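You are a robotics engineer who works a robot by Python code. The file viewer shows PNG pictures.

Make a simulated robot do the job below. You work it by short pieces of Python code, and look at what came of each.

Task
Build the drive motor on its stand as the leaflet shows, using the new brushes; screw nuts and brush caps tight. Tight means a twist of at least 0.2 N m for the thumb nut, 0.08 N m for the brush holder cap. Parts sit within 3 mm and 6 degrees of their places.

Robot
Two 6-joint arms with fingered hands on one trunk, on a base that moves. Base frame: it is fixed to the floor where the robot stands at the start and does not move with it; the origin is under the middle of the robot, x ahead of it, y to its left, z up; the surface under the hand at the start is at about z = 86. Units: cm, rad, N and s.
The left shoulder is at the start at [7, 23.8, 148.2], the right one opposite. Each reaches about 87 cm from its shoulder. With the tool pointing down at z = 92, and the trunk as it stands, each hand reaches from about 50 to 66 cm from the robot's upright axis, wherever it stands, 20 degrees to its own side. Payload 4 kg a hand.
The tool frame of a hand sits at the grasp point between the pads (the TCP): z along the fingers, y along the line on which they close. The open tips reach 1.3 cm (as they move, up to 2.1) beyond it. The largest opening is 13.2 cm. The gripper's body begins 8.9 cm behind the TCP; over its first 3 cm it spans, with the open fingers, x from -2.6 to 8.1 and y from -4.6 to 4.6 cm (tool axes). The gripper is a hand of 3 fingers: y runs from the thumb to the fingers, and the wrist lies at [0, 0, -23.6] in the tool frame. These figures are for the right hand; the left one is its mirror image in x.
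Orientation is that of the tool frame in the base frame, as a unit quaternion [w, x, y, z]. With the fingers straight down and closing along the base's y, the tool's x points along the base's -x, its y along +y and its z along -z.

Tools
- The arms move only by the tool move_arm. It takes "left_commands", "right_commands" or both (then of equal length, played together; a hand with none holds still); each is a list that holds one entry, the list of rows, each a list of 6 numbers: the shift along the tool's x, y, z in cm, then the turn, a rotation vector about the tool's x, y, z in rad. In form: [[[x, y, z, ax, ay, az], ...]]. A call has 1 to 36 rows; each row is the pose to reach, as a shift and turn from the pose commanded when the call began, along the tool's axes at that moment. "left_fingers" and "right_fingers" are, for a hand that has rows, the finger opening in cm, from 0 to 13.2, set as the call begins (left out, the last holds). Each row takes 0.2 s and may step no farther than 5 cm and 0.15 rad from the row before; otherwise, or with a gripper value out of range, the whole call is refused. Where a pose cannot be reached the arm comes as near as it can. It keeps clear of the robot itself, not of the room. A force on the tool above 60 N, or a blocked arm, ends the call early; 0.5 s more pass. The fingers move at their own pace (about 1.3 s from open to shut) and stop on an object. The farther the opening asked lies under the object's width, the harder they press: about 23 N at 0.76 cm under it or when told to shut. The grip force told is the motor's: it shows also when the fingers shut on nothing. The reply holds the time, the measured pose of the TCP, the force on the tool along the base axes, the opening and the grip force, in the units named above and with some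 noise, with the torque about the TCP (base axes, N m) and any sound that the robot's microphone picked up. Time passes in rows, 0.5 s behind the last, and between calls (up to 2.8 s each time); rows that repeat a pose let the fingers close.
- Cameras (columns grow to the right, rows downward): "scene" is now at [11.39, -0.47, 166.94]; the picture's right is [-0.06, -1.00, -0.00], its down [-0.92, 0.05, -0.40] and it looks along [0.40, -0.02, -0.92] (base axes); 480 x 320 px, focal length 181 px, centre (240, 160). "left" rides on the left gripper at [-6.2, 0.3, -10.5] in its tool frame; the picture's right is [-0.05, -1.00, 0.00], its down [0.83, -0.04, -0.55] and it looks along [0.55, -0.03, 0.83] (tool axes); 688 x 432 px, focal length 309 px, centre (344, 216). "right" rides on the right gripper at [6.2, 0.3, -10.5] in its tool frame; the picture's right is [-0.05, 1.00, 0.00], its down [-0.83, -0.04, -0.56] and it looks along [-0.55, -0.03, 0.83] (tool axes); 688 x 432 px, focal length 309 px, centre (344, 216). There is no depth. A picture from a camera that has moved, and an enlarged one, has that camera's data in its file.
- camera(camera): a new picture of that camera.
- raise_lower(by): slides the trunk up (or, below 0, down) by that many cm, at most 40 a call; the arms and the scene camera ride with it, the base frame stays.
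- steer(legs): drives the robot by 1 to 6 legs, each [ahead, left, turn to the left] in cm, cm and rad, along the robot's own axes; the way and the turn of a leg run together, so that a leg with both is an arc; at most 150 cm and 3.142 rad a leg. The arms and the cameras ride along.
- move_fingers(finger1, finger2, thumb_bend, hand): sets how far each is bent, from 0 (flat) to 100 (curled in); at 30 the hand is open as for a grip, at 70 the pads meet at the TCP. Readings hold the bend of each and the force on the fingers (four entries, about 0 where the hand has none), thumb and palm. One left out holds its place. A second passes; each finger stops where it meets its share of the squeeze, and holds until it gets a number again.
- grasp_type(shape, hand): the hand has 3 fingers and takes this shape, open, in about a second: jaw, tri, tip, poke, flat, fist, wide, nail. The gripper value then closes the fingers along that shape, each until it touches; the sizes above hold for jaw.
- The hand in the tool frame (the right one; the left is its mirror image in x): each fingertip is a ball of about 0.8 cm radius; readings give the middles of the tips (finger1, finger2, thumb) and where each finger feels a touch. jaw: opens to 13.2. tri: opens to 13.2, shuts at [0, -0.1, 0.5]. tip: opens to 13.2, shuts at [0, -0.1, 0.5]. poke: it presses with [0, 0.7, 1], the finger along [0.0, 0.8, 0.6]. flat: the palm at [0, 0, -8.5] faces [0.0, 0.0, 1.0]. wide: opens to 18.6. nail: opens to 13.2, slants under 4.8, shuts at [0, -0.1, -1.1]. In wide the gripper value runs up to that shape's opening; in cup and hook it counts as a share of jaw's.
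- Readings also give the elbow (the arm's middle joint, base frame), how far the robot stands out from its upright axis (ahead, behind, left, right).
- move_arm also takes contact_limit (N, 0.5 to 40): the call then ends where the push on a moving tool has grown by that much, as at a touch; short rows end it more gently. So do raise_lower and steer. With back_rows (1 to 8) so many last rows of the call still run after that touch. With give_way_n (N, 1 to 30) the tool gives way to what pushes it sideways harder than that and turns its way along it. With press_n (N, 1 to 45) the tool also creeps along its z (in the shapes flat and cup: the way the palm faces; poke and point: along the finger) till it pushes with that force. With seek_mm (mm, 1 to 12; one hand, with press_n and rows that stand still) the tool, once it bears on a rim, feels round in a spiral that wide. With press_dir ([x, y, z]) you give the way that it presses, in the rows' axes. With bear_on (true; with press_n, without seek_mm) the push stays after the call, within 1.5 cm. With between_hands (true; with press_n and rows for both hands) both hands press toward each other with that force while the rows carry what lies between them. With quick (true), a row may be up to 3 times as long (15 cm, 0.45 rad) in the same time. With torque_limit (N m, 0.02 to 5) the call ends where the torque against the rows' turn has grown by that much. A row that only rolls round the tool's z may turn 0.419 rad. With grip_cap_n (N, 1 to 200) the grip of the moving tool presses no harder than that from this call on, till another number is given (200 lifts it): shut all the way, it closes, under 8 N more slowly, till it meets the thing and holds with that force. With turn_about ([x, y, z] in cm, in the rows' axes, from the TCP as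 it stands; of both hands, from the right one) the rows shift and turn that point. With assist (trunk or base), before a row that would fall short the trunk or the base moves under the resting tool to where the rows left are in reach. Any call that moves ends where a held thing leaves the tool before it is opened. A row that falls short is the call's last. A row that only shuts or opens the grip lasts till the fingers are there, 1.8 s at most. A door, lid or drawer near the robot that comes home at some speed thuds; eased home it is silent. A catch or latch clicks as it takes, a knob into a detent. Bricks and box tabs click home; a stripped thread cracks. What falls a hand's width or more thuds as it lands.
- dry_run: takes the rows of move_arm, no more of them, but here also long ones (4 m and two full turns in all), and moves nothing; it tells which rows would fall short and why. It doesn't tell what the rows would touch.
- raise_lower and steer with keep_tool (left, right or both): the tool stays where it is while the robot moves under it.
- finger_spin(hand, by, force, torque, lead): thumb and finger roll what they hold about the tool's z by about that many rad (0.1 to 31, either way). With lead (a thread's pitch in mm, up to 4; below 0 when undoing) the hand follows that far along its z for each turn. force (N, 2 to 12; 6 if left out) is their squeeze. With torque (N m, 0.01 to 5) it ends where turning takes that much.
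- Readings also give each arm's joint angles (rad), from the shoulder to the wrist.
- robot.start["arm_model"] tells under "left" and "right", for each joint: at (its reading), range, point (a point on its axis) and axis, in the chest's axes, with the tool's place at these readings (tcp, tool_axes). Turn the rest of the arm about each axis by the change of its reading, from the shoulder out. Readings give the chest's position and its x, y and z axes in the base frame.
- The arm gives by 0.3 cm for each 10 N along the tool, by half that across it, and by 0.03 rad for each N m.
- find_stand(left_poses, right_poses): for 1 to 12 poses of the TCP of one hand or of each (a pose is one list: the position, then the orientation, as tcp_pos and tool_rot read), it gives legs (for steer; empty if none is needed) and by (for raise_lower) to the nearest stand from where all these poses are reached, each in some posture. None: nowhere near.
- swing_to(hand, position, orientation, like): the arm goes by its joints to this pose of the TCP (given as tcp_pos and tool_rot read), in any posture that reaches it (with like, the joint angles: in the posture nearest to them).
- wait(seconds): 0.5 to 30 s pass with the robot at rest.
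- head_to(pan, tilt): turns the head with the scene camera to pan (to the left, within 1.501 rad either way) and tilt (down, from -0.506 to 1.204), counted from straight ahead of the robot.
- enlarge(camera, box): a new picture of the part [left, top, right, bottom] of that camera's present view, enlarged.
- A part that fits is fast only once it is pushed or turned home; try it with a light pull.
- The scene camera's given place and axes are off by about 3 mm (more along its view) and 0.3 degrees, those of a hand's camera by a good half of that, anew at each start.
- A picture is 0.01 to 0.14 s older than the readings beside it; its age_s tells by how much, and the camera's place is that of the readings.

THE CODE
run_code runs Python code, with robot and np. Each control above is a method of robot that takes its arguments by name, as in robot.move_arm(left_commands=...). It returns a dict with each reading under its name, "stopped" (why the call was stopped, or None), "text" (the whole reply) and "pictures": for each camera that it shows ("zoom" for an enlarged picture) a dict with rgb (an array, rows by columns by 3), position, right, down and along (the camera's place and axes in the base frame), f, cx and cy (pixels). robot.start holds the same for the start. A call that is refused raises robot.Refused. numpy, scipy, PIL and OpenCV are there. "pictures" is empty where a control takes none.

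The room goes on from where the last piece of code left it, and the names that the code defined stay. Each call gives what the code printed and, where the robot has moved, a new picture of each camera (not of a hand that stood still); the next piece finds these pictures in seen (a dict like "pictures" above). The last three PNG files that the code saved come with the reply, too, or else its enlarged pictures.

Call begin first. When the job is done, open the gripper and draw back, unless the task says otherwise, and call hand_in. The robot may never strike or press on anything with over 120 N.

Request:
begin()

```text
The code runs in /workdir/runs/start0.
time_s: 0.0
left_tcp_pos: [63.2, 12.36, 117.59]
left_tool_rot: [-0.001, 0.001, 1.0, 0.002]
left_force: [-0.6, 0.6, -0.1]
left_wrist_torque: [0.01, -0.03, -0.02]
left_width: 13.2
left_grip_force: 0.0
left_shape: jaw
left_bend: [30.0, 30.0, 30.0]
left_finger forces: [0.1, 0.0, 0.1, 0.1, 0.1, 0.0]
left_fingertips: [[-1.29, 7.38, 0.5], [1.27, 7.42, 0.44], [0.08, -7.54, 0.37]]
left_joint angles: [0.89, -0.232, 0.0, 1.108, -0.162, -2.004, 1.684]
left_elbow: [33.01, 16.51, 130.65]
right_tcp_pos: [49.71, -33.87, 98.59]
right_tool_rot: [-0.001, 0.0, 1.0, 0.0]
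right_force: [0.6, -0.2, -0.4]
right_wrist_torque: [0.0, 0.0, -0.02]
right_width: 13.2
right_grip_force: 0.1
right_shape: jaw
right_bend: [30.0, 30.0, 30.0]
right_finger forces: [0.0, 0.1, 0.0, 0.1, 0.1, 0.0]
right_fingertips: [[1.15, 7.44, 0.48], [-1.18, 7.4, 0.48], [0.05, -7.55, 0.39]]
right_joint angles: [0.264, 0.274, 0.0, 1.501, 0.269, -1.765, -1.59]
right_elbow: [18.12, -32.42, 119.26]
trunk travel left (down, up): [-92.7, 1.3]
robot x, y, heading: [0.12, -0.33, 0.001]
stands out: [71.9, 23.5, 30.3, 42.5]
chest position: [0.42, 0.0, 148.12]
chest axes: [[1.0, 0.0, -0.003], [0.0, 1.0, 0.0007], [0.003, -0.0007, 1.0]]
head pan, tilt: [-0.059, 1.159]
at 0 s; pictures: scene, right, left
```

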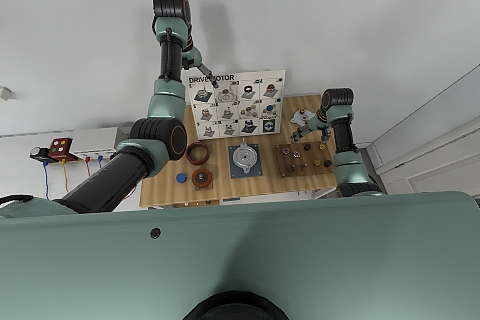

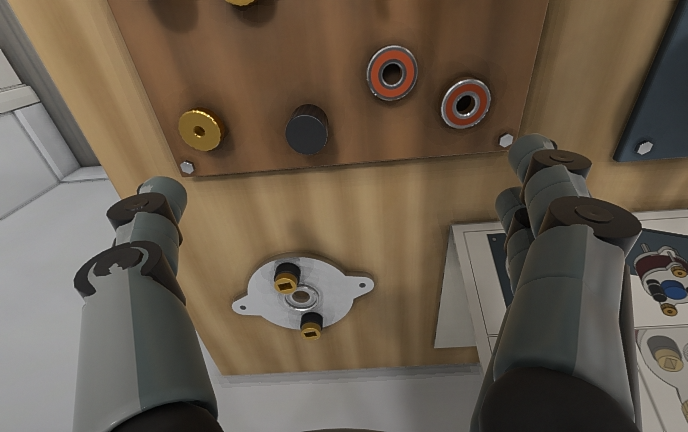

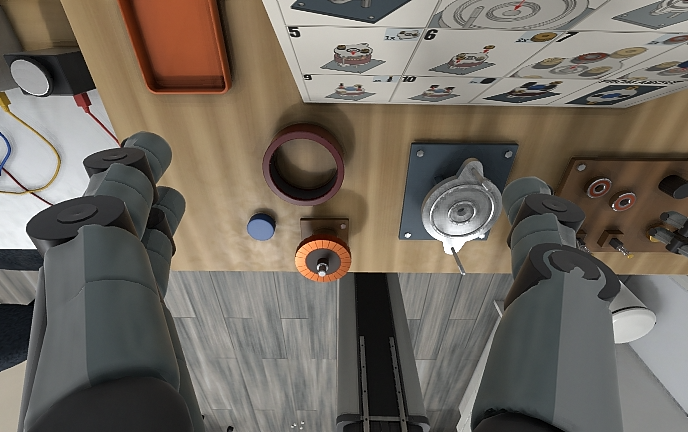

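```python
import pprint
print(robot.start.keys())
pprint.pprint(robot.start['arm_model'])
for k,p in robot.start['pictures'].items():
    print(k,{a:(b if a!='rgb' else b.shape) for a,b in p.items()})
r=robot.enlarge(camera='scene',box=[180,60,295,145])
r=robot.enlarge(camera='scene',box=[160,130,270,205])
r=robot.enlarge(camera='scene',box=[260,100,345,185])
```

```text
dict_keys(['stopped', 'text', 'time_s', 'left_tcp_pos', 'left_tool_rot', 'left_force', 'left_wrist_torque', 'left_width', 'left_grip_force', 'left_shape', 'left_bend', 'left_finger forces', 'left_fingertips', 'left_joint angles', 'left_elbow', 'right_tcp_pos', 'right_tool_rot', 'right_force', 'right_wrist_torque', 'right_width', 'right_grip_force', 'right_shape', 'right_bend', 'right_finger forces', 'right_fingertips', 'right_joint angles', 'right_elbow', 'trunk travel left (down, up)', 'robot x, y, heading', 'stands out', 'chest position', 'chest axes', 'head pan, tilt', 'pictures', 'arm_model'])
{'left': {'at': [0.88925, -0.23265, 0.0, 1.10794, -0.16162, -2.00346, 1.68354],
          'axis': [[0.0, -1.0, 0.0007],
                   [0.6276, 0.0005, 0.7785],
                   [0.0, 0.0, 0.0],
                   [-0.1796, -0.9729, 0.1454],
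                   [-0.8998, 0.1027, -0.424],
                   [-0.1133, -0.9936, -0.0003],
                   [-0.0051, 0.0003, 1.0]],
          'point': [[6.55, 16.89, 0.05],
                    [6.55, 23.87, 0.05],
                    [13.83, 21.65, -5.82],
                    [32.71, 16.47, -17.19],
                    [42.98, 14.81, -15.59],
                    [62.29, 12.61, -6.49],
                    [62.31, 12.6, -11.99]],
          'range': [[-1.15192, 2.96706],
                    [-0.40143, 2.56563],
                    [0.0, 0.0],
                    [0.03491, 2.51327],
                    [-2.86234, 2.86234],
                    [-2.00713, 2.00713],
                    [-3.00197, 3.00197]],
          'slides': [False, False, False, False, False, False, False],
          'tcp': [62.41, 12.6, -30.13],
          'tool_axes': [[-1.0, 0.0008, -0.0051],
                        [0.0008, 1.0, -0.0003],
                        [0.0051, -0.0003, -1.0]]},
 'right': {'at': [0.26354, 0.27367, 0.0, 1.50081, 0.26913, -1.76505, -1.59069],
           'axis': [[0.0, -1.0, 0.0007],
                    [-0.9647, -0.0002, -0.2634],
                    [0.0, 0.0, 0.0],
                    [-0.0712, -0.9626, 0.2614],
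                    [0.9801, -0.0188, 0.1978],
                    [-0.0193, -0.9998, 0.0009],
                    [0.0049, -0.001, -1.0]],
           'point': [[6.55, -16.68, 0.08],
                     [6.55, -23.66, 0.08],
                     [8.99, -26.27, -8.85],
                     [17.56, -32.35, -28.9],
                     [28.01, -33.35, -29.73],
                     [49.04, -33.75, -25.48],
                     [49.06, -33.75, -30.98]],
           'range': [[-1.15192, 2.96706],
                     [-0.40143, 2.56563],
                     [0.0, 0.0],
                     [0.03491, 2.51327],
                     [-2.86234, 2.86234],
                     [-2.00713, 2.00713],
                     [-3.00197, 3.00197]],
           'slides': [False, False, False, False, False, False, False],
           'tcp': [49.15, -33.77, -49.12],
           'tool_axes': [[-1.0, -0.0005, -0.0049],
                         [-0.0005, 1.0, -0.001],
                         [0.0049, -0.001, -1.0]]}}
scene {'position': array([ 11.39,  -0.47, 166.94]), 'right': array([-5.890e-02, -9.983e-01, -5.000e-04]), 'down': array([-0.916 ,  0.0543, -0.3975]), 'along': array([ 0.3968, -0.0229, -0.9176]), 'f': 180.8, 'cx': 240.0, 'cy': 160.0, 'age_s': 0.051, 'rgb': (320, 480, 3)}
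right {'position': array([ 43.53, -33.56, 109.01]), 'right': array([5.150e-02, 9.987e-01, 2.000e-04]), 'down': array([ 0.8303, -0.043 ,  0.5557]), 'along': array([ 0.555 , -0.0285, -0.8314]), 'f': 309.2, 'cx': 344.0, 'cy': 216.0, 'age_s': 0.04, 'rgb': (432, 688, 3)}
left {'position': array([ 69.29,  12.78, 128.16]), 'right': array([ 5.150e-02, -9.987e-01,  8.000e-04]), 'down': array([-0.8299, -0.0424,  0.5564]), 'along': array([-0.5556, -0.0294, -0.8309]), 'f': 309.2, 'cx': 344.0, 'cy': 216.0, 'age_s': 0.023, 'rgb': (432, 688, 3)}
at 0 s; pictures: 002_zoom.png, 003_zoom.png, 004_zoom.png
```

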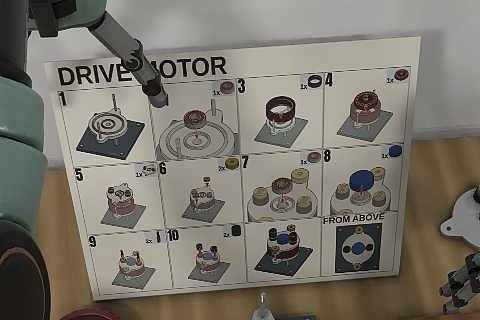

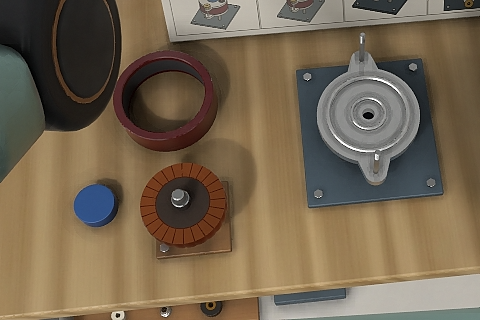

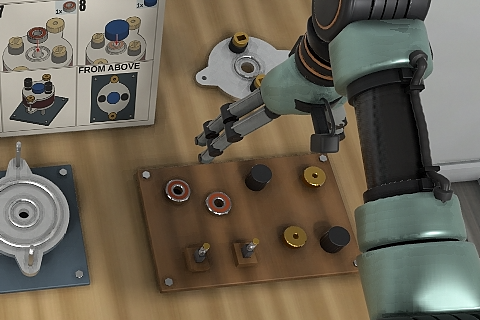

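```python
from PIL import Image
import cv2
def zoom(cam,box,name=None,scale=1):
    r=robot.enlarge(camera=cam,box=[int(b) for b in box])
    p=r['pictures']['zoom']
    if name:
        im=Image.fromarray(p['rgb'])
        if scale!=1: im=im.resize((int(im.width*scale),int(im.height*scale)),Image.LANCZOS)
        im.save(name)
    return p
p=zoom('scene',[190,75,240,110],'a.png',2)
print(p['rgb'].shape,p['f'])
p=zoom('scene',[233,75,283,110],'b.png',2)
p=zoom('scene',[195,105,280,140],'c.png',2)
```

```text
(320, 480, 3) 1653.3
at 0 s; pictures: a.png, b.png, c.png
```

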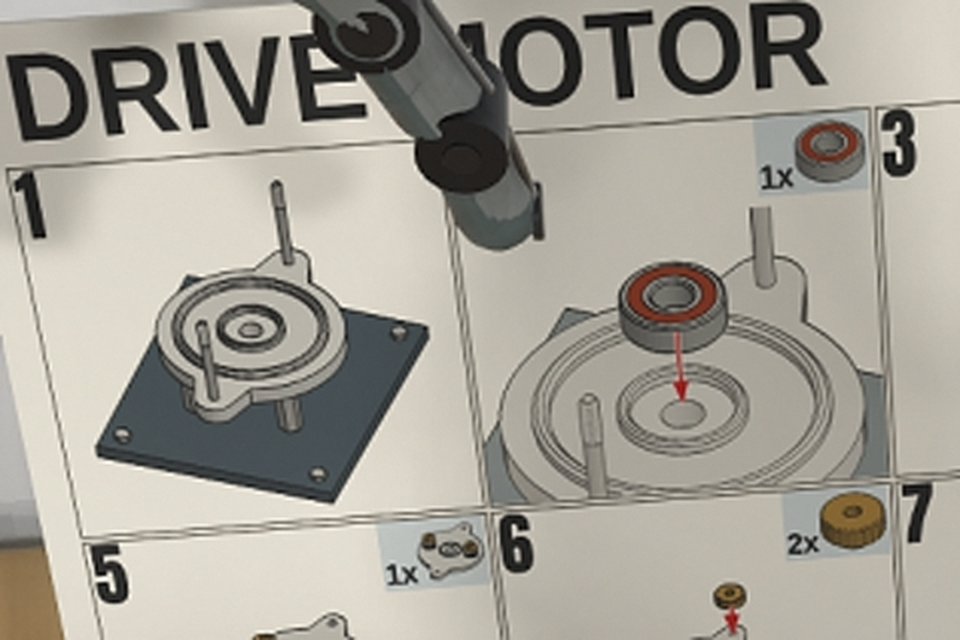

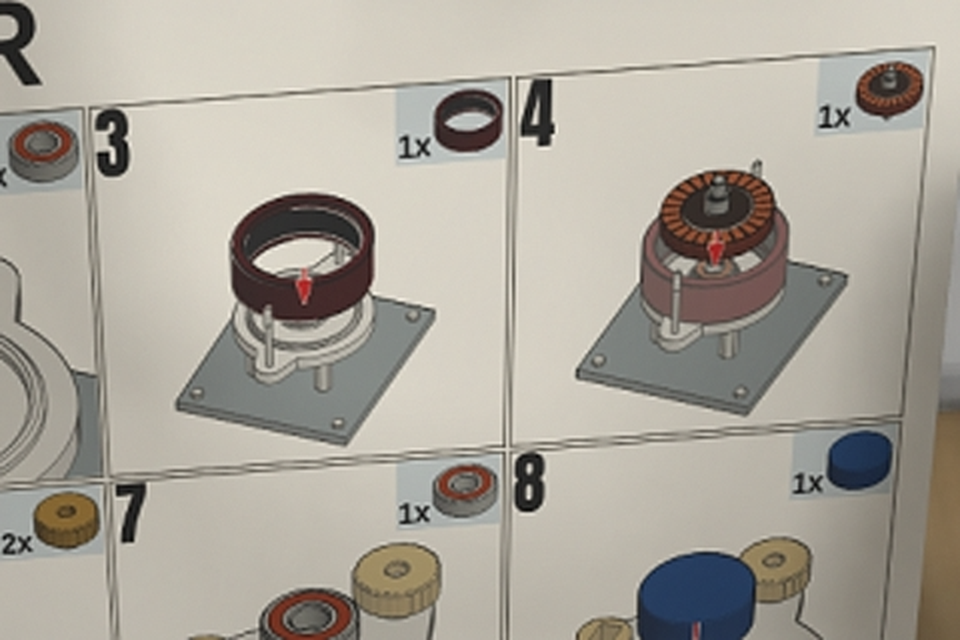

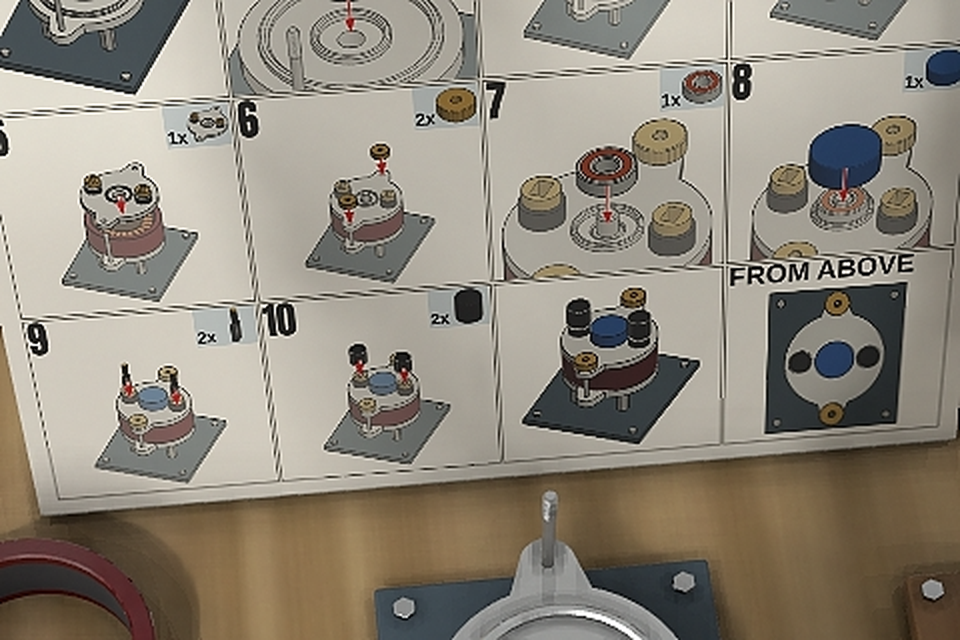

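```python
p=zoom('scene',[197,120,240,140],'a.png',2)
p=zoom('scene',[275,138,335,180],'b.png',2)
p=zoom('left',[540,140,688,270],'c.png',1.5)
```

```text
at 0 s; pictures: a.png, b.png, c.png
```

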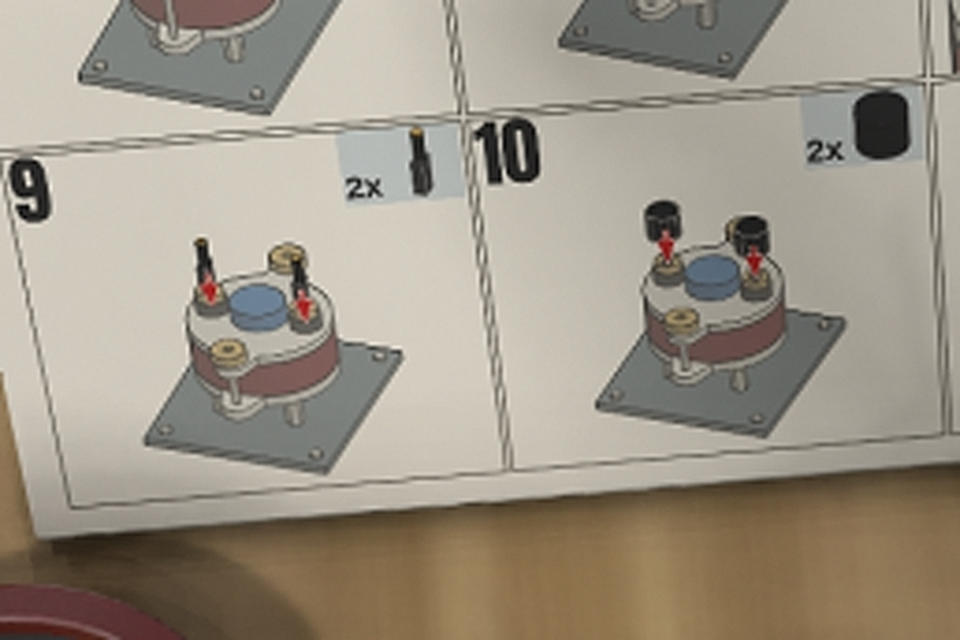

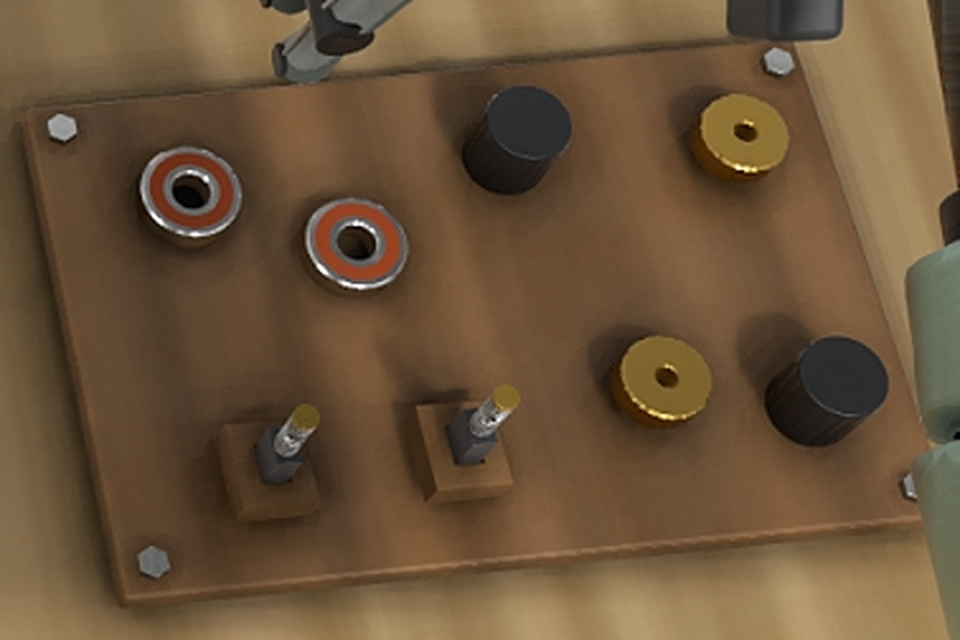

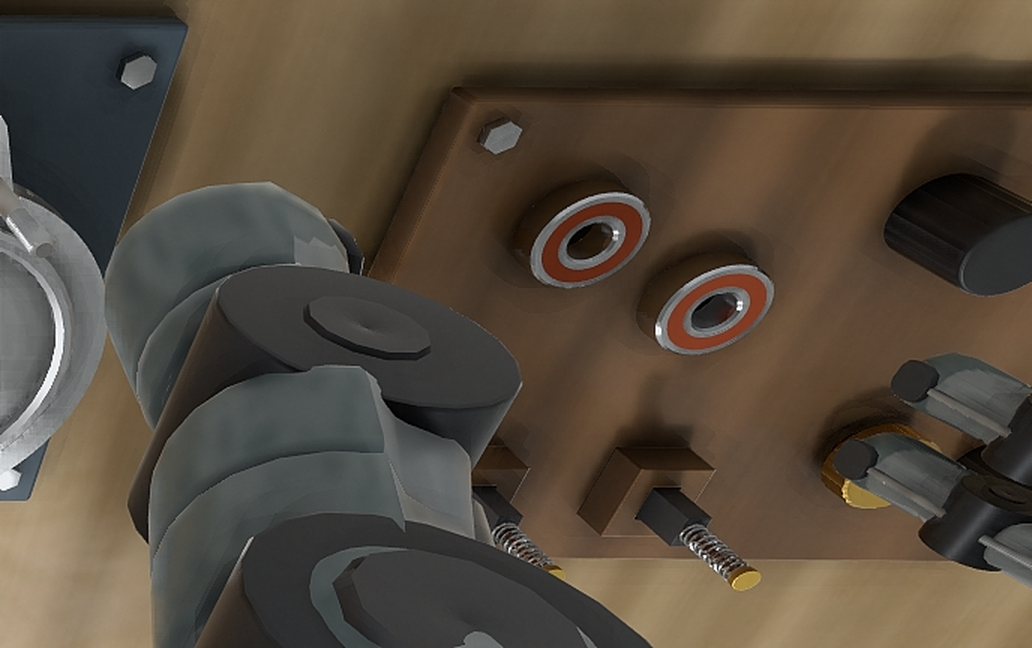

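```python
from scipy.spatial.transform import Rotation as Rot
import time
np.set_printoptions(precision=3,suppress=True,linewidth=160)
def ray(p,u,v):
    d=np.array(p['along'])+np.array(p['right'])*(u-p['cx'])/p['f']+np.array(p['down'])*(v-p['cy'])/p['f']
    return np.array(p['position'],float),d/np.linalg.norm(d)
def onz(p,u,v,z):
    o,d=ray(p,u,v); return o+d*(z-o[2])/d[2]
def proj(p,X):
    X=np.asarray(X,float)-np.array(p['position'])
    z=X@np.array(p['along'])
    return np.stack([p['cx']+p['f']*(X@np.array(p['right']))/z,p['cy']+p['f']*(X@np.array(p['down']))/z],-1)
def tri(obs):
    A=np.zeros((3,3));b=np.zeros(3)
    for p,u,v in obs:
        o,d=ray(p,u,v);M=np.eye(3)-np.outer(d,d);A+=M;b+=M@o
    X=np.linalg.solve(A,b)
    return X,[float(np.linalg.norm(np.cross(X-ray(*o)[0],ray(*o)[1]))) for o in obs]
S=robot.start['pictures']
sc,L0,R0=S['scene'],S['left'],S['right']
print('bearing1',tri([(sc,291.4,150.6),(L0,600,187),(R0,465,103)]))
print('bearing2',tri([(sc,301.9,153.8),(L0,624.5,201),(R0,392,73)]))
print('stand centre',tri([(sc,244.3,155),(L0,461,211)]))
print('rotor top',tri([(sc,201,175.8),(L0,322,270)]))
print('blue',tri([(sc,181.4,177.3),(L0,261,226)]))
print('ring',tri([(sc,197.7,152.8),(L0,303,163)]))
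print('plate',tri([(sc,303.6,117.5),(R0,302,297)]))
print('nut',tri([(sc,322.7,147.3),(R0,200,130)]))
print('cap',tri([(sc,309.2,146.7),(R0,306,133)]))
for n,(u,v) in dict(brushA=(294.4,165),brushB=(306.8,164),nut2=(317.5,162.6),cap2=(328.6,162.5)).items(): print(n,onz(sc,u,v,89))
print('table corners',[onz(sc,u,v,86) for u,v in [(140,207),(337,186),(320,95)]])
print('leaflet',[onz(sc,u,v,86) for u,v in [(198,139.5),(280,133)]])
```

```text
bearing1 (array([ 49.048, -26.635,  88.122]), [0.9969233566745741, 0.6127290246600336, 0.6720020911644278])
bearing2 (array([ 46.996, -31.42 ,  88.137]), [0.9420481645037334, 0.4780200606037099, 0.6642271350491373])
stand centre (array([46.468, -4.691, 91.588]), [0.2384707209872296, 0.2384707209872333])
rotor top (array([36.592, 14.487, 94.122]), [0.12003948527547183, 0.12003948527546532])
blue (array([38.913, 25.021, 86.788]), [0.15928512929235633, 0.1592851292923448])
ring (array([50.803, 17.766, 87.459]), [0.1405074614346314, 0.14050746143464116])
plate (array([ 71.159, -39.704,  83.971]), [0.30327866409024823, 0.3032786640902665])
nut (array([ 50.074, -43.785,  87.615]), [0.21115169312284146, 0.21115169312285412])
cap (array([ 50.246, -36.445,  88.777]), [0.006528631074832129, 0.006528631074814359])
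brushA [ 41.076 -27.473  89.   ]
brushB [ 41.232 -33.321  89.   ]
nut2 [ 41.635 -38.451  89.   ]
cap2 [ 41.379 -43.634  89.   ]
table corners [array([26.557, 42.621, 86.   ]), array([ 30.771, -46.184,  86.   ]), array([ 84.511, -51.039,  86.   ])]
leaflet [array([59.109, 18.35 , 86.   ]), array([ 60.477, -24.221,  86.   ])]
at 0 s; pictures: none, as the robot has not moved
```

```python
AM=robot.start['arm_model']
def fk(hand,q):
    m=AM[hand];T=np.eye(4)
    pts=[]
    for i in range(7):
        a=np.array(m['axis'][i]);p=np.array(m['point'][i])
        pts.append(T[:3,:3]@p+T[:3,3])
        if np.linalg.norm(a)<0.1: continue
        R=Rot.from_rotvec(a/np.linalg.norm(a)*(q[i]-m['at'][i])).as_matrix()
        M=np.eye(4);M[:3,:3]=R;M[:3,3]=p-R@p
        T=T@M
    A=np.array(m['tool_axes']).T
    return T[:3,:3]@np.array(m['tcp'])+T[:3,3],T[:3,:3]@A,pts
from scipy.optimize import least_squares
def ik(hand,P,R,q0=None):
    m=AM[hand];idx=[0,1,3,4,5,6]
    q0=np.array(m['at'] if q0 is None else q0,float)
    lo=np.array([m['range'][i][0] for i in idx]);hi=np.array([m['range'][i][1] for i in idx])
    def res(x):
        q=q0.copy();q[idx]=x
        p,r,_=fk(hand,q)
        return np.r_[p-P,30*Rot.from_matrix(r@R.T).as_rotvec()]
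    s=least_squares(res,np.clip(q0[idx],lo+1e-4,hi-1e-4),bounds=(lo,hi))
    q=q0.copy();q[idx]=s.x
    return q,np.linalg.norm(s.fun)
RD=np.array([[-1,0,0],[0,1,0],[0,0,-1.]]).T
def Rdown(yaw=0): return Rot.from_rotvec([0,0,yaw]).as_matrix()@RD
for z in (88,95,103,110):
    print('z',z)
    for x in (36,40,45,50,55,60,65,70):
        row=[]
        for y in (10,0,-10,-20,-30,-40,-50):
            q,e=ik('right',np.array([x-0.42,y,z-148.12]),Rdown())
            row.append('%5.1f'%e if e>0.05 else '   ok')
        print(x,*row)
```

```text
z 88
36  12.6   6.8   0.3    ok    ok    ok    ok
40  10.6   5.4    ok    ok    ok    ok    ok
45   8.5   3.4    ok    ok    ok    ok    ok
50   7.1   1.2    ok    ok    ok    ok    ok
55   7.1   0.8    ok    ok    ok    ok   1.7
60   8.4   4.0   1.6   0.5   0.7   2.2   4.8
65  10.9   7.3   5.1   4.0   4.2   5.6   8.0
70  13.8  10.7   8.6   7.6   7.8   9.1  11.4
z 95
36  15.5   9.2   2.5    ok    ok    ok    ok
40  13.8   7.8   1.3    ok    ok    ok    ok
45  11.1   5.9    ok    ok    ok    ok    ok
50   8.7   3.7    ok    ok    ok    ok    ok
55   7.1   1.2    ok    ok    ok    ok    ok
60   7.1   1.0    ok    ok    ok    ok   1.9
65   8.7   4.4   2.2   1.1   1.3   2.7   5.2
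70  11.4   7.9   5.8   4.8   4.9   6.3   8.7
z 103
36  18.0  11.4   4.5    ok    ok    ok    ok
40  16.3  10.0   3.3    ok    ok    ok    ok
45  14.0   8.0   1.6    ok    ok    ok    ok
50  10.9   5.8    ok    ok    ok    ok    ok
55   8.4   3.4    ok    ok    ok    ok    ok
60   7.0   0.6    ok    ok    ok    ok    ok
65   7.4   1.9    ok    ok    ok   0.1   2.7
70   9.4   5.5   3.3   2.3   2.4   3.8   6.2
z 110
36  19.7  13.3   6.8   3.1   1.5    ok   1.3
40  17.9  11.8   5.6   3.6   2.4    ok    ok
45  15.5   9.5   3.6   3.8   2.9    ok    ok
50  12.5   7.2   1.1   2.8   2.3    ok    ok
55   9.6   4.7    ok   0.8   0.5    ok    ok
60   7.5   2.0    ok    ok    ok    ok    ok
65   6.9   0.4    ok    ok    ok    ok   1.2
70   8.4   4.0   1.8   0.7   0.9   2.2   4.7
at 0 s; pictures: none, as the robot has not moved
```

```python
def q2R(q): return Rot.from_quat([q[1],q[2],q[3],q[0]]).as_matrix()
def R2q(R):
    q=Rot.from_matrix(R).as_quat(); return [float(q[3]),float(q[0]),float(q[1]),float(q[2])]
rs=[robot.wait(seconds=0.5) for i in range(6)]
for r in rs: print(r['right_tcp_pos'],r['right_tool_rot'],r['right_force'],r['right_wrist_torque'],r['robot x, y, heading'],r['chest position'])
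print(rs[-1]['text'])
r=robot.camera(camera='scene'); print(r.keys())
p=zoom('scene',[150,40,330,160],'a.png',2)
p=zoom('left',[100,0,400,110],'b.png',1.5)
p=zoom('scene',[130,170,340,230],'c.png',2)
```

```text
[49.73, -33.83, 98.56] [-0.001, 0.0, 1.0, 0.001] [-0.3, -0.1, 0.0] [0.0, 0.01, -0.01] [0.12, -0.33, 0.001] [0.42, 0.0, 148.12]
[49.74, -33.83, 98.56] [-0.001, 0.0, 1.0, 0.001] [0.0, -1.0, -0.6] [0.0, -0.04, -0.02] [0.12, -0.33, 0.001] [0.42, 0.0, 148.12]
[49.74, -33.83, 98.56] [-0.001, 0.0, 1.0, 0.001] [0.2, -0.3, -0.1] [0.0, 0.04, 0.01] [0.12, -0.33, 0.001] [0.42, 0.0, 148.12]
[49.74, -33.83, 98.56] [-0.001, 0.0, 1.0, 0.001] [0.0, -0.1, 0.0] [0.02, -0.03, 0.01] [0.12, -0.33, 0.001] [0.42, 0.0, 148.12]
[49.73, -33.83, 98.56] [-0.001, 0.0, 1.0, 0.001] [0.1, -0.3, -0.2] [0.0, 0.0, 0.0] [0.12, -0.33, 0.001] [0.42, 0.0, 148.12]
[49.73, -33.83, 98.56] [-0.001, 0.0, 1.0, 0.001] [-0.1, -0.5, 0.1] [-0.07, 0.0, 0.01] [0.12, -0.33, 0.001] [0.42, 0.0, 148.12]
time_s: 3.1
left_tcp_pos: [63.16, 12.39, 117.59]
left_tool_rot: [-0.001, 0.001, 1.0, 0.002]
left_force: [0.2, 0.4, 0.5]
left_mean force: [-0.05, -0.32, 0.18]
left_wrist_torque: [-0.01, 0.03, -0.03]
left_width: 13.2
left_grip_force: 0.0
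left_shape: jaw
left_bend: [30.0, 30.0, 30.0]
left_finger forces: [0.0, 0.0, 0.0, 0.0, 0.1, 0.1]
left_fingertips: [[-1.29, 7.38, 0.5], [1.27, 7.42, 0.44], [0.08, -7.54, 0.37]]
left_joint angles: [0.888, -0.232, 0.0, 1.108, -0.162, -2.005, 1.682]
left_elbow: [33.01, 16.51, 130.65]
right_tcp_pos: [49.73, -33.83, 98.56]
right_tool_rot: [-0.001, 0.0, 1.0, 0.001]
right_force: [-0.1, -0.5, 0.1]
right_mean force: [0.23, -0.13, -0.76]
right_wrist_torque: [-0.07, 0.0, 0.01]
right_width: 13.2
right_grip_force: 0.1
right_shape: jaw
right_bend: [30.0, 30.0, 30.0]
right_finger forces: [0.1, 0.1, 0.1, 0.1, 0.1, 0.0]
right_fingertips: [[1.15, 7.44, 0.48], [-1.18, 7.4, 0.48], [0.05, -7.55, 0.39]]
right_joint angles: [0.265, 0.272, 0.0, 1.497, 0.269, -1.765, -1.592]
right_elbow: [17.97, -32.44, 118.82]
trunk travel left (down, up): [-92.7, 1.3]
robot x, y, heading: [0.12, -0.33, 0.001]
stands out: [71.8, 23.5, 30.3, 42.4]
chest position: [0.42, 0.0, 148.12]
chest axes: [[1.0, 0.0, -0.003], [0.0, 1.0, 0.0007], [0.003, -0.0007, 1.0]]
head pan, tilt: [-0.059, 1.159]
dict_keys(['stopped', 'text', 'taken', 'pictures'])
at 3 s; pictures: scene, a.png, b.png, c.png
```

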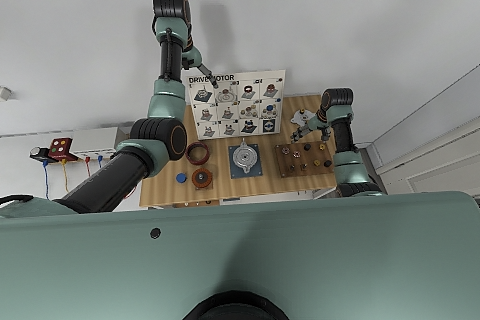

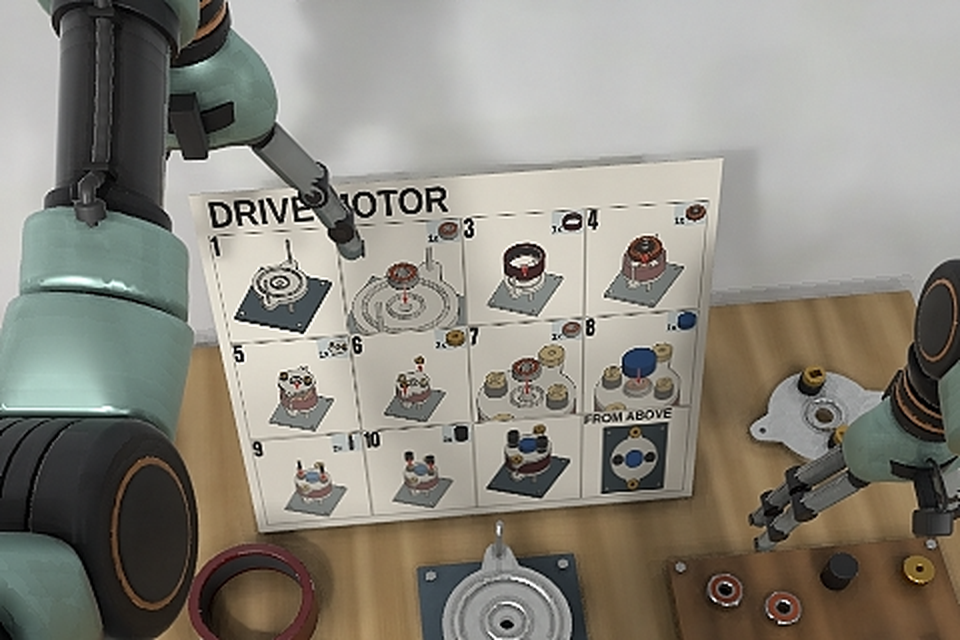

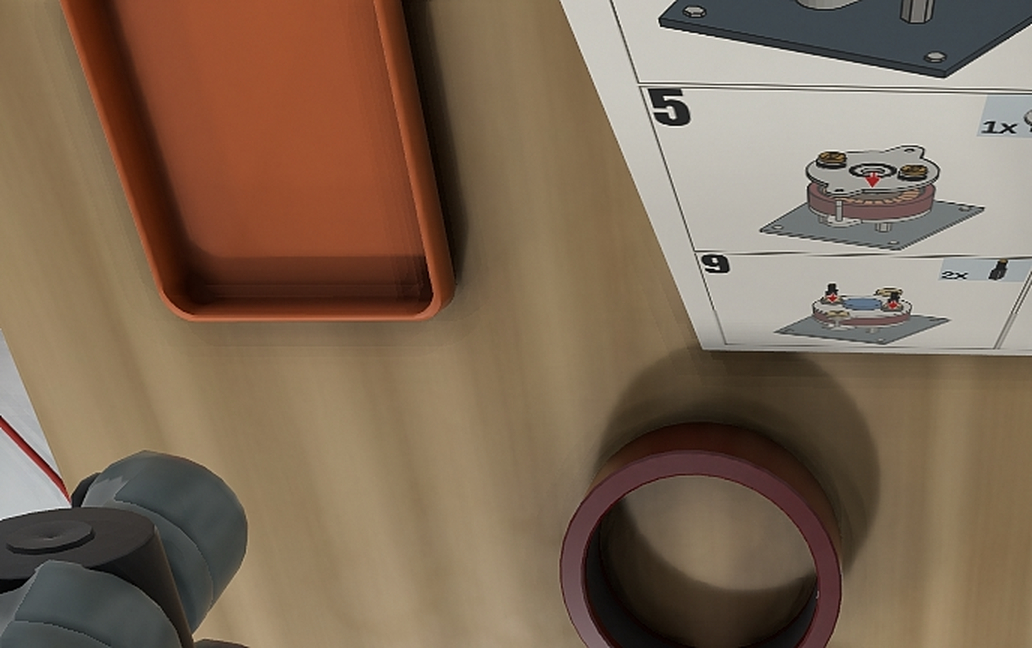

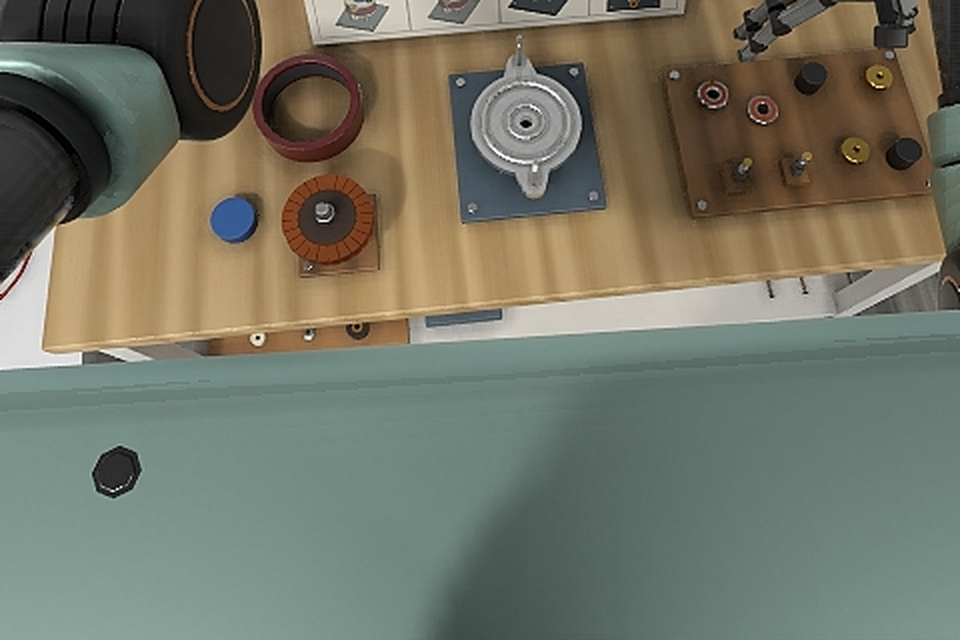

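```python
LAST={'r':rs[-1]}
def upd(r):
    if 'right_tcp_pos' in r: LAST['r']=r
    return r
def pose(h,r=None):
    r=r or LAST['r']; return np.array(r[h+'_tcp_pos'],float),q2R(r[h+'_tool_rot'])
def show(h,r=None,tag=''):
    r=r or LAST['r']
    P,R=pose(h,r)
    rv=Rot.from_matrix(R@RD.T).as_rotvec()
    print(tag,h,'P',P,'rv',rv,'F',r.get(h+'_mean force',r[h+'_force']),'T',r[h+'_wrist_torque'],'w',r[h+'_width'],'g',r[h+'_grip_force'],'stop',r['stopped'])
def rows_to(h,P,R=None,step=2.0,astep=0.1,hold=0,ease=True):
    P0,R0=pose(h)
    if R is None: R=R0
    d=R0.T@(np.asarray(P,float)-P0); rv=Rot.from_matrix(R0.T@R).as_rotvec()
    k=1.5 if ease else 1
    n=int(max(1,np.ceil(k*np.linalg.norm(d)/step),np.ceil(k*np.linalg.norm(rv)/astep)))
    if n>36-hold:
        n=36-hold; ease=False
    rows=[]
    for i in range(1,n+1):
        s=i/n
        if ease: s=s*s*(3-2*s)
        rows.append([float(x) for x in np.r_[d*s,rv*s]])
    return rows+[rows[-1]]*hold
def go(h,P,R=None,step=3.0,astep=0.13,hold=0,ease=True,fingers=None,quiet=False,**kw):
    rows=rows_to(h,P,R,step,astep,hold,ease)
    a={h+'_commands':[rows]}
    if fingers is not None: a[h+'_fingers']=fingers
    r=upd(robot.move_arm(**a,**kw))
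    if not quiet or r['stopped']: show(h,r)
    return r
def dry(h,P,R=None):
    rows=rows_to(h,P,R,4,0.14,0,False)
    r=robot.dry_run(**{h+'_commands':[rows]}); print(r['text']); return r
def save(p,name,scale=1):
    im=Image.fromarray(p['rgb'] if isinstance(p,dict) else p)
    if scale!=1: im=im.resize((int(im.width*scale),int(im.height*scale)),Image.LANCZOS)
    im.save(name)
def cam(c): return robot.camera(camera=c)['pictures'][c]
dry('left',[50,28,108],RD)
```

```text
left hand would fall short: row 1, 2, 3, 4, 5, 6 (row 1: joint 5 at its end (1 is at the shoulder); short by 2.3 cm and 0.0 rad; no clear posture reaches the last pose from here; it does with the base -7.1 cm ahead and 7.1 to the left; it does with the tool turned by [-0.262, 0.0, 0.0] rad about the base axes; with assist the robot looks for a place from which the rows are in reach)
left fingertips at the last pose, as now bent (base frame): [[51.0, 35.5, 107.5], [48.6, 35.5, 107.5], [49.8, 20.6, 107.6]]
at 3 s; pictures: scene
```

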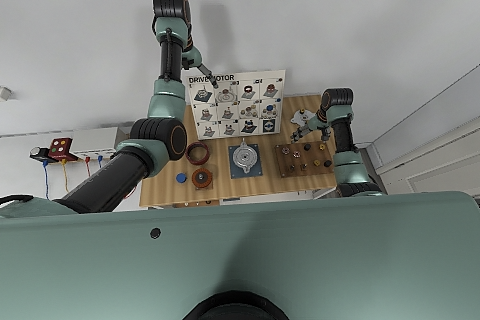

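```python
CAMT={'left':dict(p=np.array([-6.2,0.3,-10.5])),'right':dict(p=np.array([6.2,0.3,-10.5]))}
for h in CAMT:
    P,R=pose(h,robot.start);p=S[h]
    CAMT[h]['p']=R.T@(p['position']-P); CAMT[h]['R']=R.T@np.array([p['right'],p['down'],p['along']]).T
    print(h,CAMT[h])
def lookpose(h,C,T,roll=0):
    a=np.array(T,float)-C;a/=np.linalg.norm(a)
    r=np.cross(a,[0,0,1.]);r/=np.linalg.norm(r);d=np.cross(a,r)
    Rc=np.array([r,d,a]).T@Rot.from_rotvec([0,0,roll]).as_matrix()
    R=Rc@CAMT[h]['R'].T
    return np.array(C)-R@CAMT[h]['p'],R
def chest(base,dz=0): return np.array([base[0]+0.3,base[1]+0.33,148.12+dz])
T=np.array([46.5,-4.7,95])
for base in [(-6,10)]:
  for dist in (25,32):
    for el in (0.15,0.3,0.5):
      for az in (1.57,1.9):
        C=T+dist*np.array([np.cos(az)*np.cos(el),np.sin(az)*np.cos(el),np.sin(el)])
        for roll in (0,np.pi,np.pi/2,-np.pi/2):
            P,R=lookpose('left',C,T,roll)
            best=min((ik('left',P-chest(base),R,q0) for q0 in ([0.3,0.2,0,1.5,0,-1.5,1.5],[0.3,0.2,0,1.5,-1,-1,0],[0.3,0.2,0,1.5,1,-1,-1.5])),key=lambda t:t[1])
            if best[1]<0.5: print(dist,el,az,round(roll,2),'P',P,'z',R[:,2],'q',best[0])
```

```text
left {'p': array([ -6.068,   0.474, -10.58 ]), 'R': array([[-0.053,  0.831,  0.554],
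       [-0.999, -0.042, -0.034],
       [-0.005, -0.555,  0.832]])}
right {'p': array([  6.201,   0.31 , -10.408]), 'R': array([[-0.051, -0.829, -0.557],
       [ 0.999, -0.043, -0.029],
       [-0.   , -0.557,  0.83 ]])}
25 0.15 1.57 3.14 P [46.608  8.098 96.116] z [-0.005 -0.74  -0.673] q [ 0.413 -0.165  0.     0.972 -2.449  1.389 -0.122]
25 0.15 1.57 -1.57 P [47.319  7.962 97.012] z [ 0.554 -0.822 -0.129] q [ 0.113 -0.13   0.     0.981 -1.508  0.914 -2.202]
25 0.15 1.9 3.14 P [42.455  7.443 96.116] z [ 0.234 -0.701 -0.673] q [ 0.058 -0.259  0.     1.425 -2.585  1.252  0.139]
25 0.15 1.9 -1.57 P [43.172  7.545 97.012] z [ 0.791 -0.598 -0.129] q [-0.188 -0.283  0.     1.254 -1.388  0.63  -2.381]
25 0.3 1.57 3.14 P [46.607  7.788 98.016] z [-0.005 -0.631 -0.776] q [ 0.391 -0.24   0.     1.125 -2.681  1.48  -0.   ]
25 0.3 1.57 -1.57 P [47.319  7.519 98.882] z [ 0.554 -0.794 -0.251] q [ 0.032 -0.175  0.     1.238  1.3   -0.866  1.175]
25 0.3 1.9 3.14 P [42.555  7.149 98.016] z [ 0.199 -0.598 -0.776] q [ 0.078 -0.355  0.     1.508  0.296 -1.374 -2.905]
25 0.3 1.9 -1.57 P [43.315  7.125 98.882] z [ 0.782 -0.571 -0.251] q [-0.255 -0.36   0.     1.461 -1.862  0.571 -2.058]
25 0.5 1.57 -1.57 P [ 47.318   6.505 101.232] z [ 0.554 -0.728 -0.403] q [-0.023 -0.277  0.     1.47  -2.289  0.906 -1.734]
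25 0.5 1.9 0 P [ 42.896   5.549 101.857] z [ 0.327 -0.941  0.088] q [ 0.156 -0.119  0.     0.917  1.722 -1.251 -0.608]
25 0.5 1.9 1.57 P [ 42.082   5.73  101.061] z [-0.288 -0.872 -0.395] q [ 0.541 -0.136  0.     0.719  0.998 -1.639 -1.691]
32 0.15 1.57 3.14 P [46.613 15.02  97.162] z [-0.005 -0.74  -0.673] q [ 0.385 -0.034  0.     1.068 -2.337  1.488 -0.128]
32 0.15 1.57 -1.57 P [47.325 14.884 98.058] z [ 0.554 -0.822 -0.129] q [ 0.08   0.003  0.     1.077 -1.444  0.978 -2.117]
32 0.15 1.9 3.14 P [40.217 13.992 97.162] z [ 0.234 -0.701 -0.673] q [-0.025 -0.104  0.     1.587  0.702 -1.331 -2.975]
32 0.15 1.9 -1.57 P [40.934 14.094 98.058] z [ 0.791 -0.598 -0.129] q [-0.289 -0.151  0.     1.427 -1.372  0.667 -2.246]
32 0.3 1.57 3.14 P [ 46.613  14.475 100.085] z [-0.005 -0.631 -0.776] q [ 0.364 -0.108  0.     1.262 -2.561  1.602  0.009]
32 0.3 1.57 -1.57 P [ 47.324  14.207 100.951] z [ 0.554 -0.794 -0.251] q [-0.001 -0.029  0.     1.367  1.373 -0.93   1.282]
32 0.3 1.9 0 P [ 40.363  12.961 101.631] z [ 0.315 -0.906  0.284] q [ 0.216  0.004  0.     0.65   2.007 -1.516 -0.814]
32 0.3 1.9 3.14 P [ 40.393  13.477 100.085] z [ 0.199 -0.598 -0.776] q [ 0.003 -0.215  0.     1.709  0.432 -1.501 -2.873]
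32 0.3 1.9 1.57 P [ 39.603  12.985 100.765] z [-0.268 -0.933 -0.241] q [ 0.452  0.015  0.     0.743  1.247 -1.743 -1.892]
32 0.3 1.9 -1.57 P [ 41.153  13.454 100.951] z [ 0.782 -0.571 -0.251] q [-0.354 -0.227  0.     1.664  1.275 -0.63   1.251]
32 0.5 1.57 0 P [ 46.416  12.307 105.213] z [ 0.004 -0.996  0.088] q [ 0.694  0.027  0.     0.188  1.646 -1.647 -0.736]
32 0.5 1.57 -1.57 P [ 47.323  12.648 104.588] z [ 0.554 -0.728 -0.403] q [-0.042 -0.131  0.     1.635  0.922 -1.003  1.541]
32 0.5 1.9 0 P [ 40.91   11.362 105.213] z [ 0.327 -0.941  0.088] q [ 0.011 -0.012  0.     1.227  1.757 -1.282 -0.427]
32 0.5 1.9 3.14 P [ 40.843  12.159 103.793] z [ 0.145 -0.441 -0.886] q [ 0.084 -0.401  0.     1.763  0.061 -1.698 -2.851]
32 0.5 1.9 1.57 P [ 40.096  11.543 104.417] z [-0.288 -0.872 -0.395] q [ 0.387 -0.041  0.     1.086  1.088 -1.806 -1.541]
32 0.5 1.9 -1.57 P [ 41.657  11.978 104.588] z [ 0.76  -0.509 -0.403] q [-0.382 -0.401  0.     1.881  0.687 -0.759  1.545]
at 3 s; pictures: none, as the robot has not moved
```

```python
def Rw(rv,R=RD): return Rot.from_rotvec(rv).as_matrix()@R
Rp=Rw([0,-0.45,0])
r=dry('left',[58,27,113],Rp)
if 'short' not in r['text']:
    r=go('left',[58,27,113],Rp)
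```

```text
every row is in reach
left fingertips at the last pose, as now bent (base frame): [[59.1, 34.5, 113.1], [56.9, 34.5, 112.0], [58.0, 19.6, 112.7]]
 left P [ 57.87  27.2  112.91] rv [-0.006 -0.45  -0.002] F [-0.3, 0.3, -1.6] T [0.0, 0.02, -0.04] w 13.2 g 0.1 stop None
at 6 s; pictures: scene, left
```

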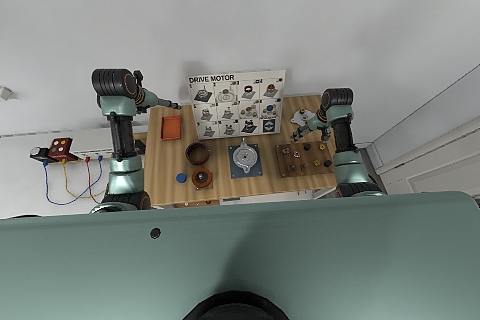

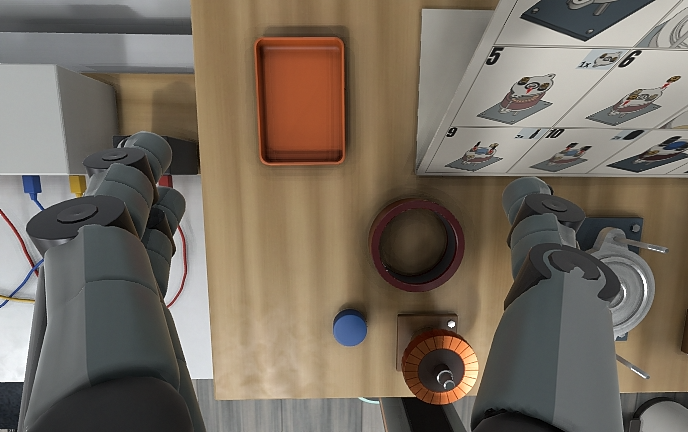

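```python
r=go('right',[50,-34,103],RD)
before=zoom('scene',[215,135,275,175])
r=upd(robot.steer(legs=[[-6,11,0]]))
print(r['text'])
after=cam('scene')
```

```text
right P [ 50.   -34.06 103.18] rv [0.    0.002 0.   ] F [-0.2, -0.2, 0.4] T [-0.01, 0.02, 0.01] w 13.2 g 0.0 stop None
time_s: 9.5
left_tcp_pos: [51.73, 38.38, 112.99]
left_tool_rot: [0.225, 0.0, 0.974, -0.004]
left_force: [-0.7, 0.5, -0.6]
left_wrist_torque: [-0.02, 0.0, 0.01]
left_width: 13.2
left_grip_force: 0.2
left_shape: jaw
left_bend: [30.0, 30.0, 30.0]
left_finger forces: [0.1, 0.0, 0.0, 0.0, 0.0, 0.0]
left_fingertips: [[-1.29, 7.38, 0.5], [1.27, 7.42, 0.44], [0.08, -7.54, 0.37]]
left_joint angles: [0.312, 0.141, 0.0, 1.868, 0.148, -1.723, 1.613]
left_elbow: [13.42, 39.29, 118.91]
right_tcp_pos: [43.88, -22.94, 103.21]
right_tool_rot: [-0.001, -0.001, 1.0, -0.001]
right_force: [0.0, -0.6, -0.2]
right_wrist_torque: [-0.02, -0.01, 0.0]
right_width: 13.2
right_grip_force: 0.1
right_shape: jaw
right_bend: [30.0, 30.0, 30.0]
right_finger forces: [0.1, 0.0, 0.1, 0.0, 0.0, 0.0]
right_fingertips: [[1.15, 7.44, 0.48], [-1.18, 7.4, 0.48], [0.05, -7.55, 0.39]]
right_joint angles: [0.297, 0.304, 0.0, 1.595, 0.307, -1.89, -1.564]
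right_elbow: [12.54, -22.27, 119.85]
trunk travel left (down, up): [-92.7, 1.3]
robot x, y, heading: [-5.96, 10.62, 0.001]
stands out: [60.2, 27.0, 35.7, 42.5]
chest position: [-5.68, 11.11, 148.1]
chest axes: [[1.0, 0.0021, -0.0016], [-0.0021, 1.0, -0.001], [0.0016, 0.001, 1.0]]
head pan, tilt: [-0.059, 1.159]
at 9 s; pictures: scene, right, left, 028_zoom.png
```

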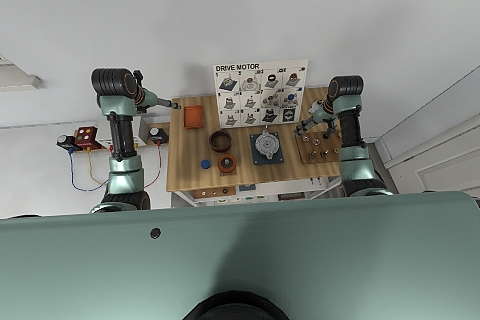

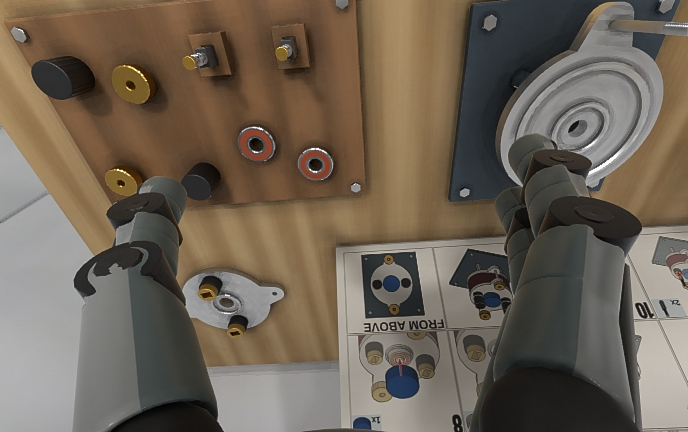

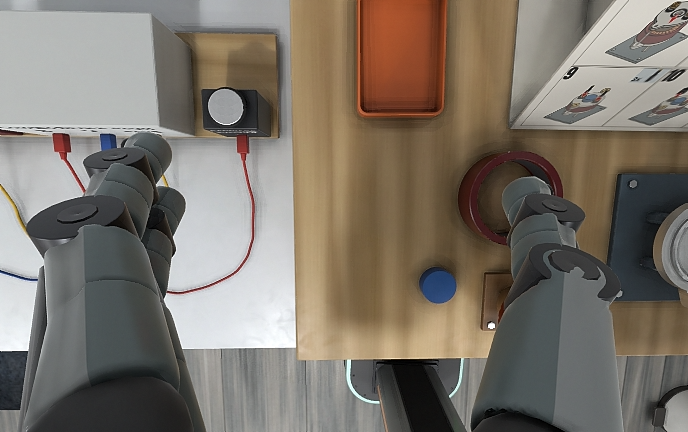

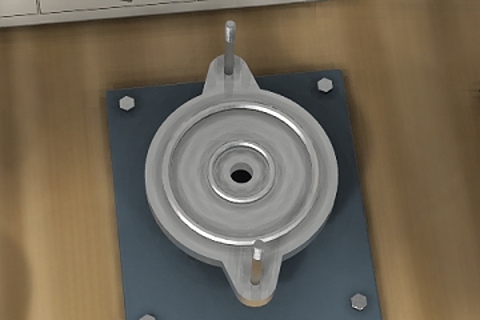

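```python
DB=[]
def snap(h='right',name=None):
    r=upd(robot.wait(seconds=0.5))
    p=cam(h); p['tcp']=pose(h); p['h']=h
    DB.append(p)
    if name: save(p,name)
    return p
for i,(P,yaw) in enumerate([([46,-30,100],0),([46,-34,99],0.9),([47,-33,100],-0.8),([47,-33,99],-1.57),([46,-33,100],-2.4),([45,-33,100],-3.1)]):
    r=go('right',P,Rdown(yaw),astep=0.14)
    p=snap()
    Pt,Rt=p['tcp']; print('  cam in tool',Rt.T@(p['position']-Pt),Rt.T@p['along'])
m=np.vstack([np.hstack([DB[i]['rgb'],DB[i+1]['rgb']]) for i in (0,2,4)])
save(m,'a.png')
```

```text
right P [ 45.95 -29.92 100.13] rv [0.    0.002 0.002] F [-0.2, 0.1, -0.6] T [-0.01, 0.01, -0.02] w 13.2 g 0.0 stop None
  cam in tool [  6.18    0.232 -10.408] [-0.553 -0.027  0.833]
 right P [ 46.   -34.13  98.79] rv [-0.004 -0.004  0.896] F [-0.5, -0.5, -0.2] T [0.02, 0.03, -0.04] w 13.2 g 0.1 stop None
  cam in tool [  6.223   0.169 -10.563] [-0.554 -0.027  0.832]
 right P [ 47.06 -33.07  99.95] rv [ 0.006  0.006 -0.793] F [0.2, 0.3, -0.6] T [0.01, 0.0, 0.02] w 13.2 g 0.0 stop None
  cam in tool [  6.203   0.25  -10.721] [-0.555 -0.028  0.831]
 right P [ 46.9  -33.06  99.14] rv [-0.007  0.002 -1.571] F [-0.6, 0.2, -0.5] T [-0.02, -0.02, 0.0] w 13.2 g 0.1 stop None
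  cam in tool [  6.209   0.468 -10.439] [-0.555 -0.031  0.831]
 right P [ 46.08 -32.98  99.96] rv [-0.    -0.005 -2.407] F [-0.6, 1.1, -0.4] T [-0.01, 0.01, 0.02] w 13.2 g 0.0 stop None
  cam in tool [  6.04    0.075 -10.408] [-0.557 -0.029  0.83 ]
 right P [ 44.97 -32.99 100.07] rv [ 0.003  0.003 -3.1  ] F [-0.5, 0.8, -0.2] T [0.0, 0.01, 0.01] w 13.2 g 0.2 stop None
  cam in tool [  6.072   0.336 -10.508] [-0.555 -0.027  0.832]
at 27 s; pictures: scene, right, a.png
```

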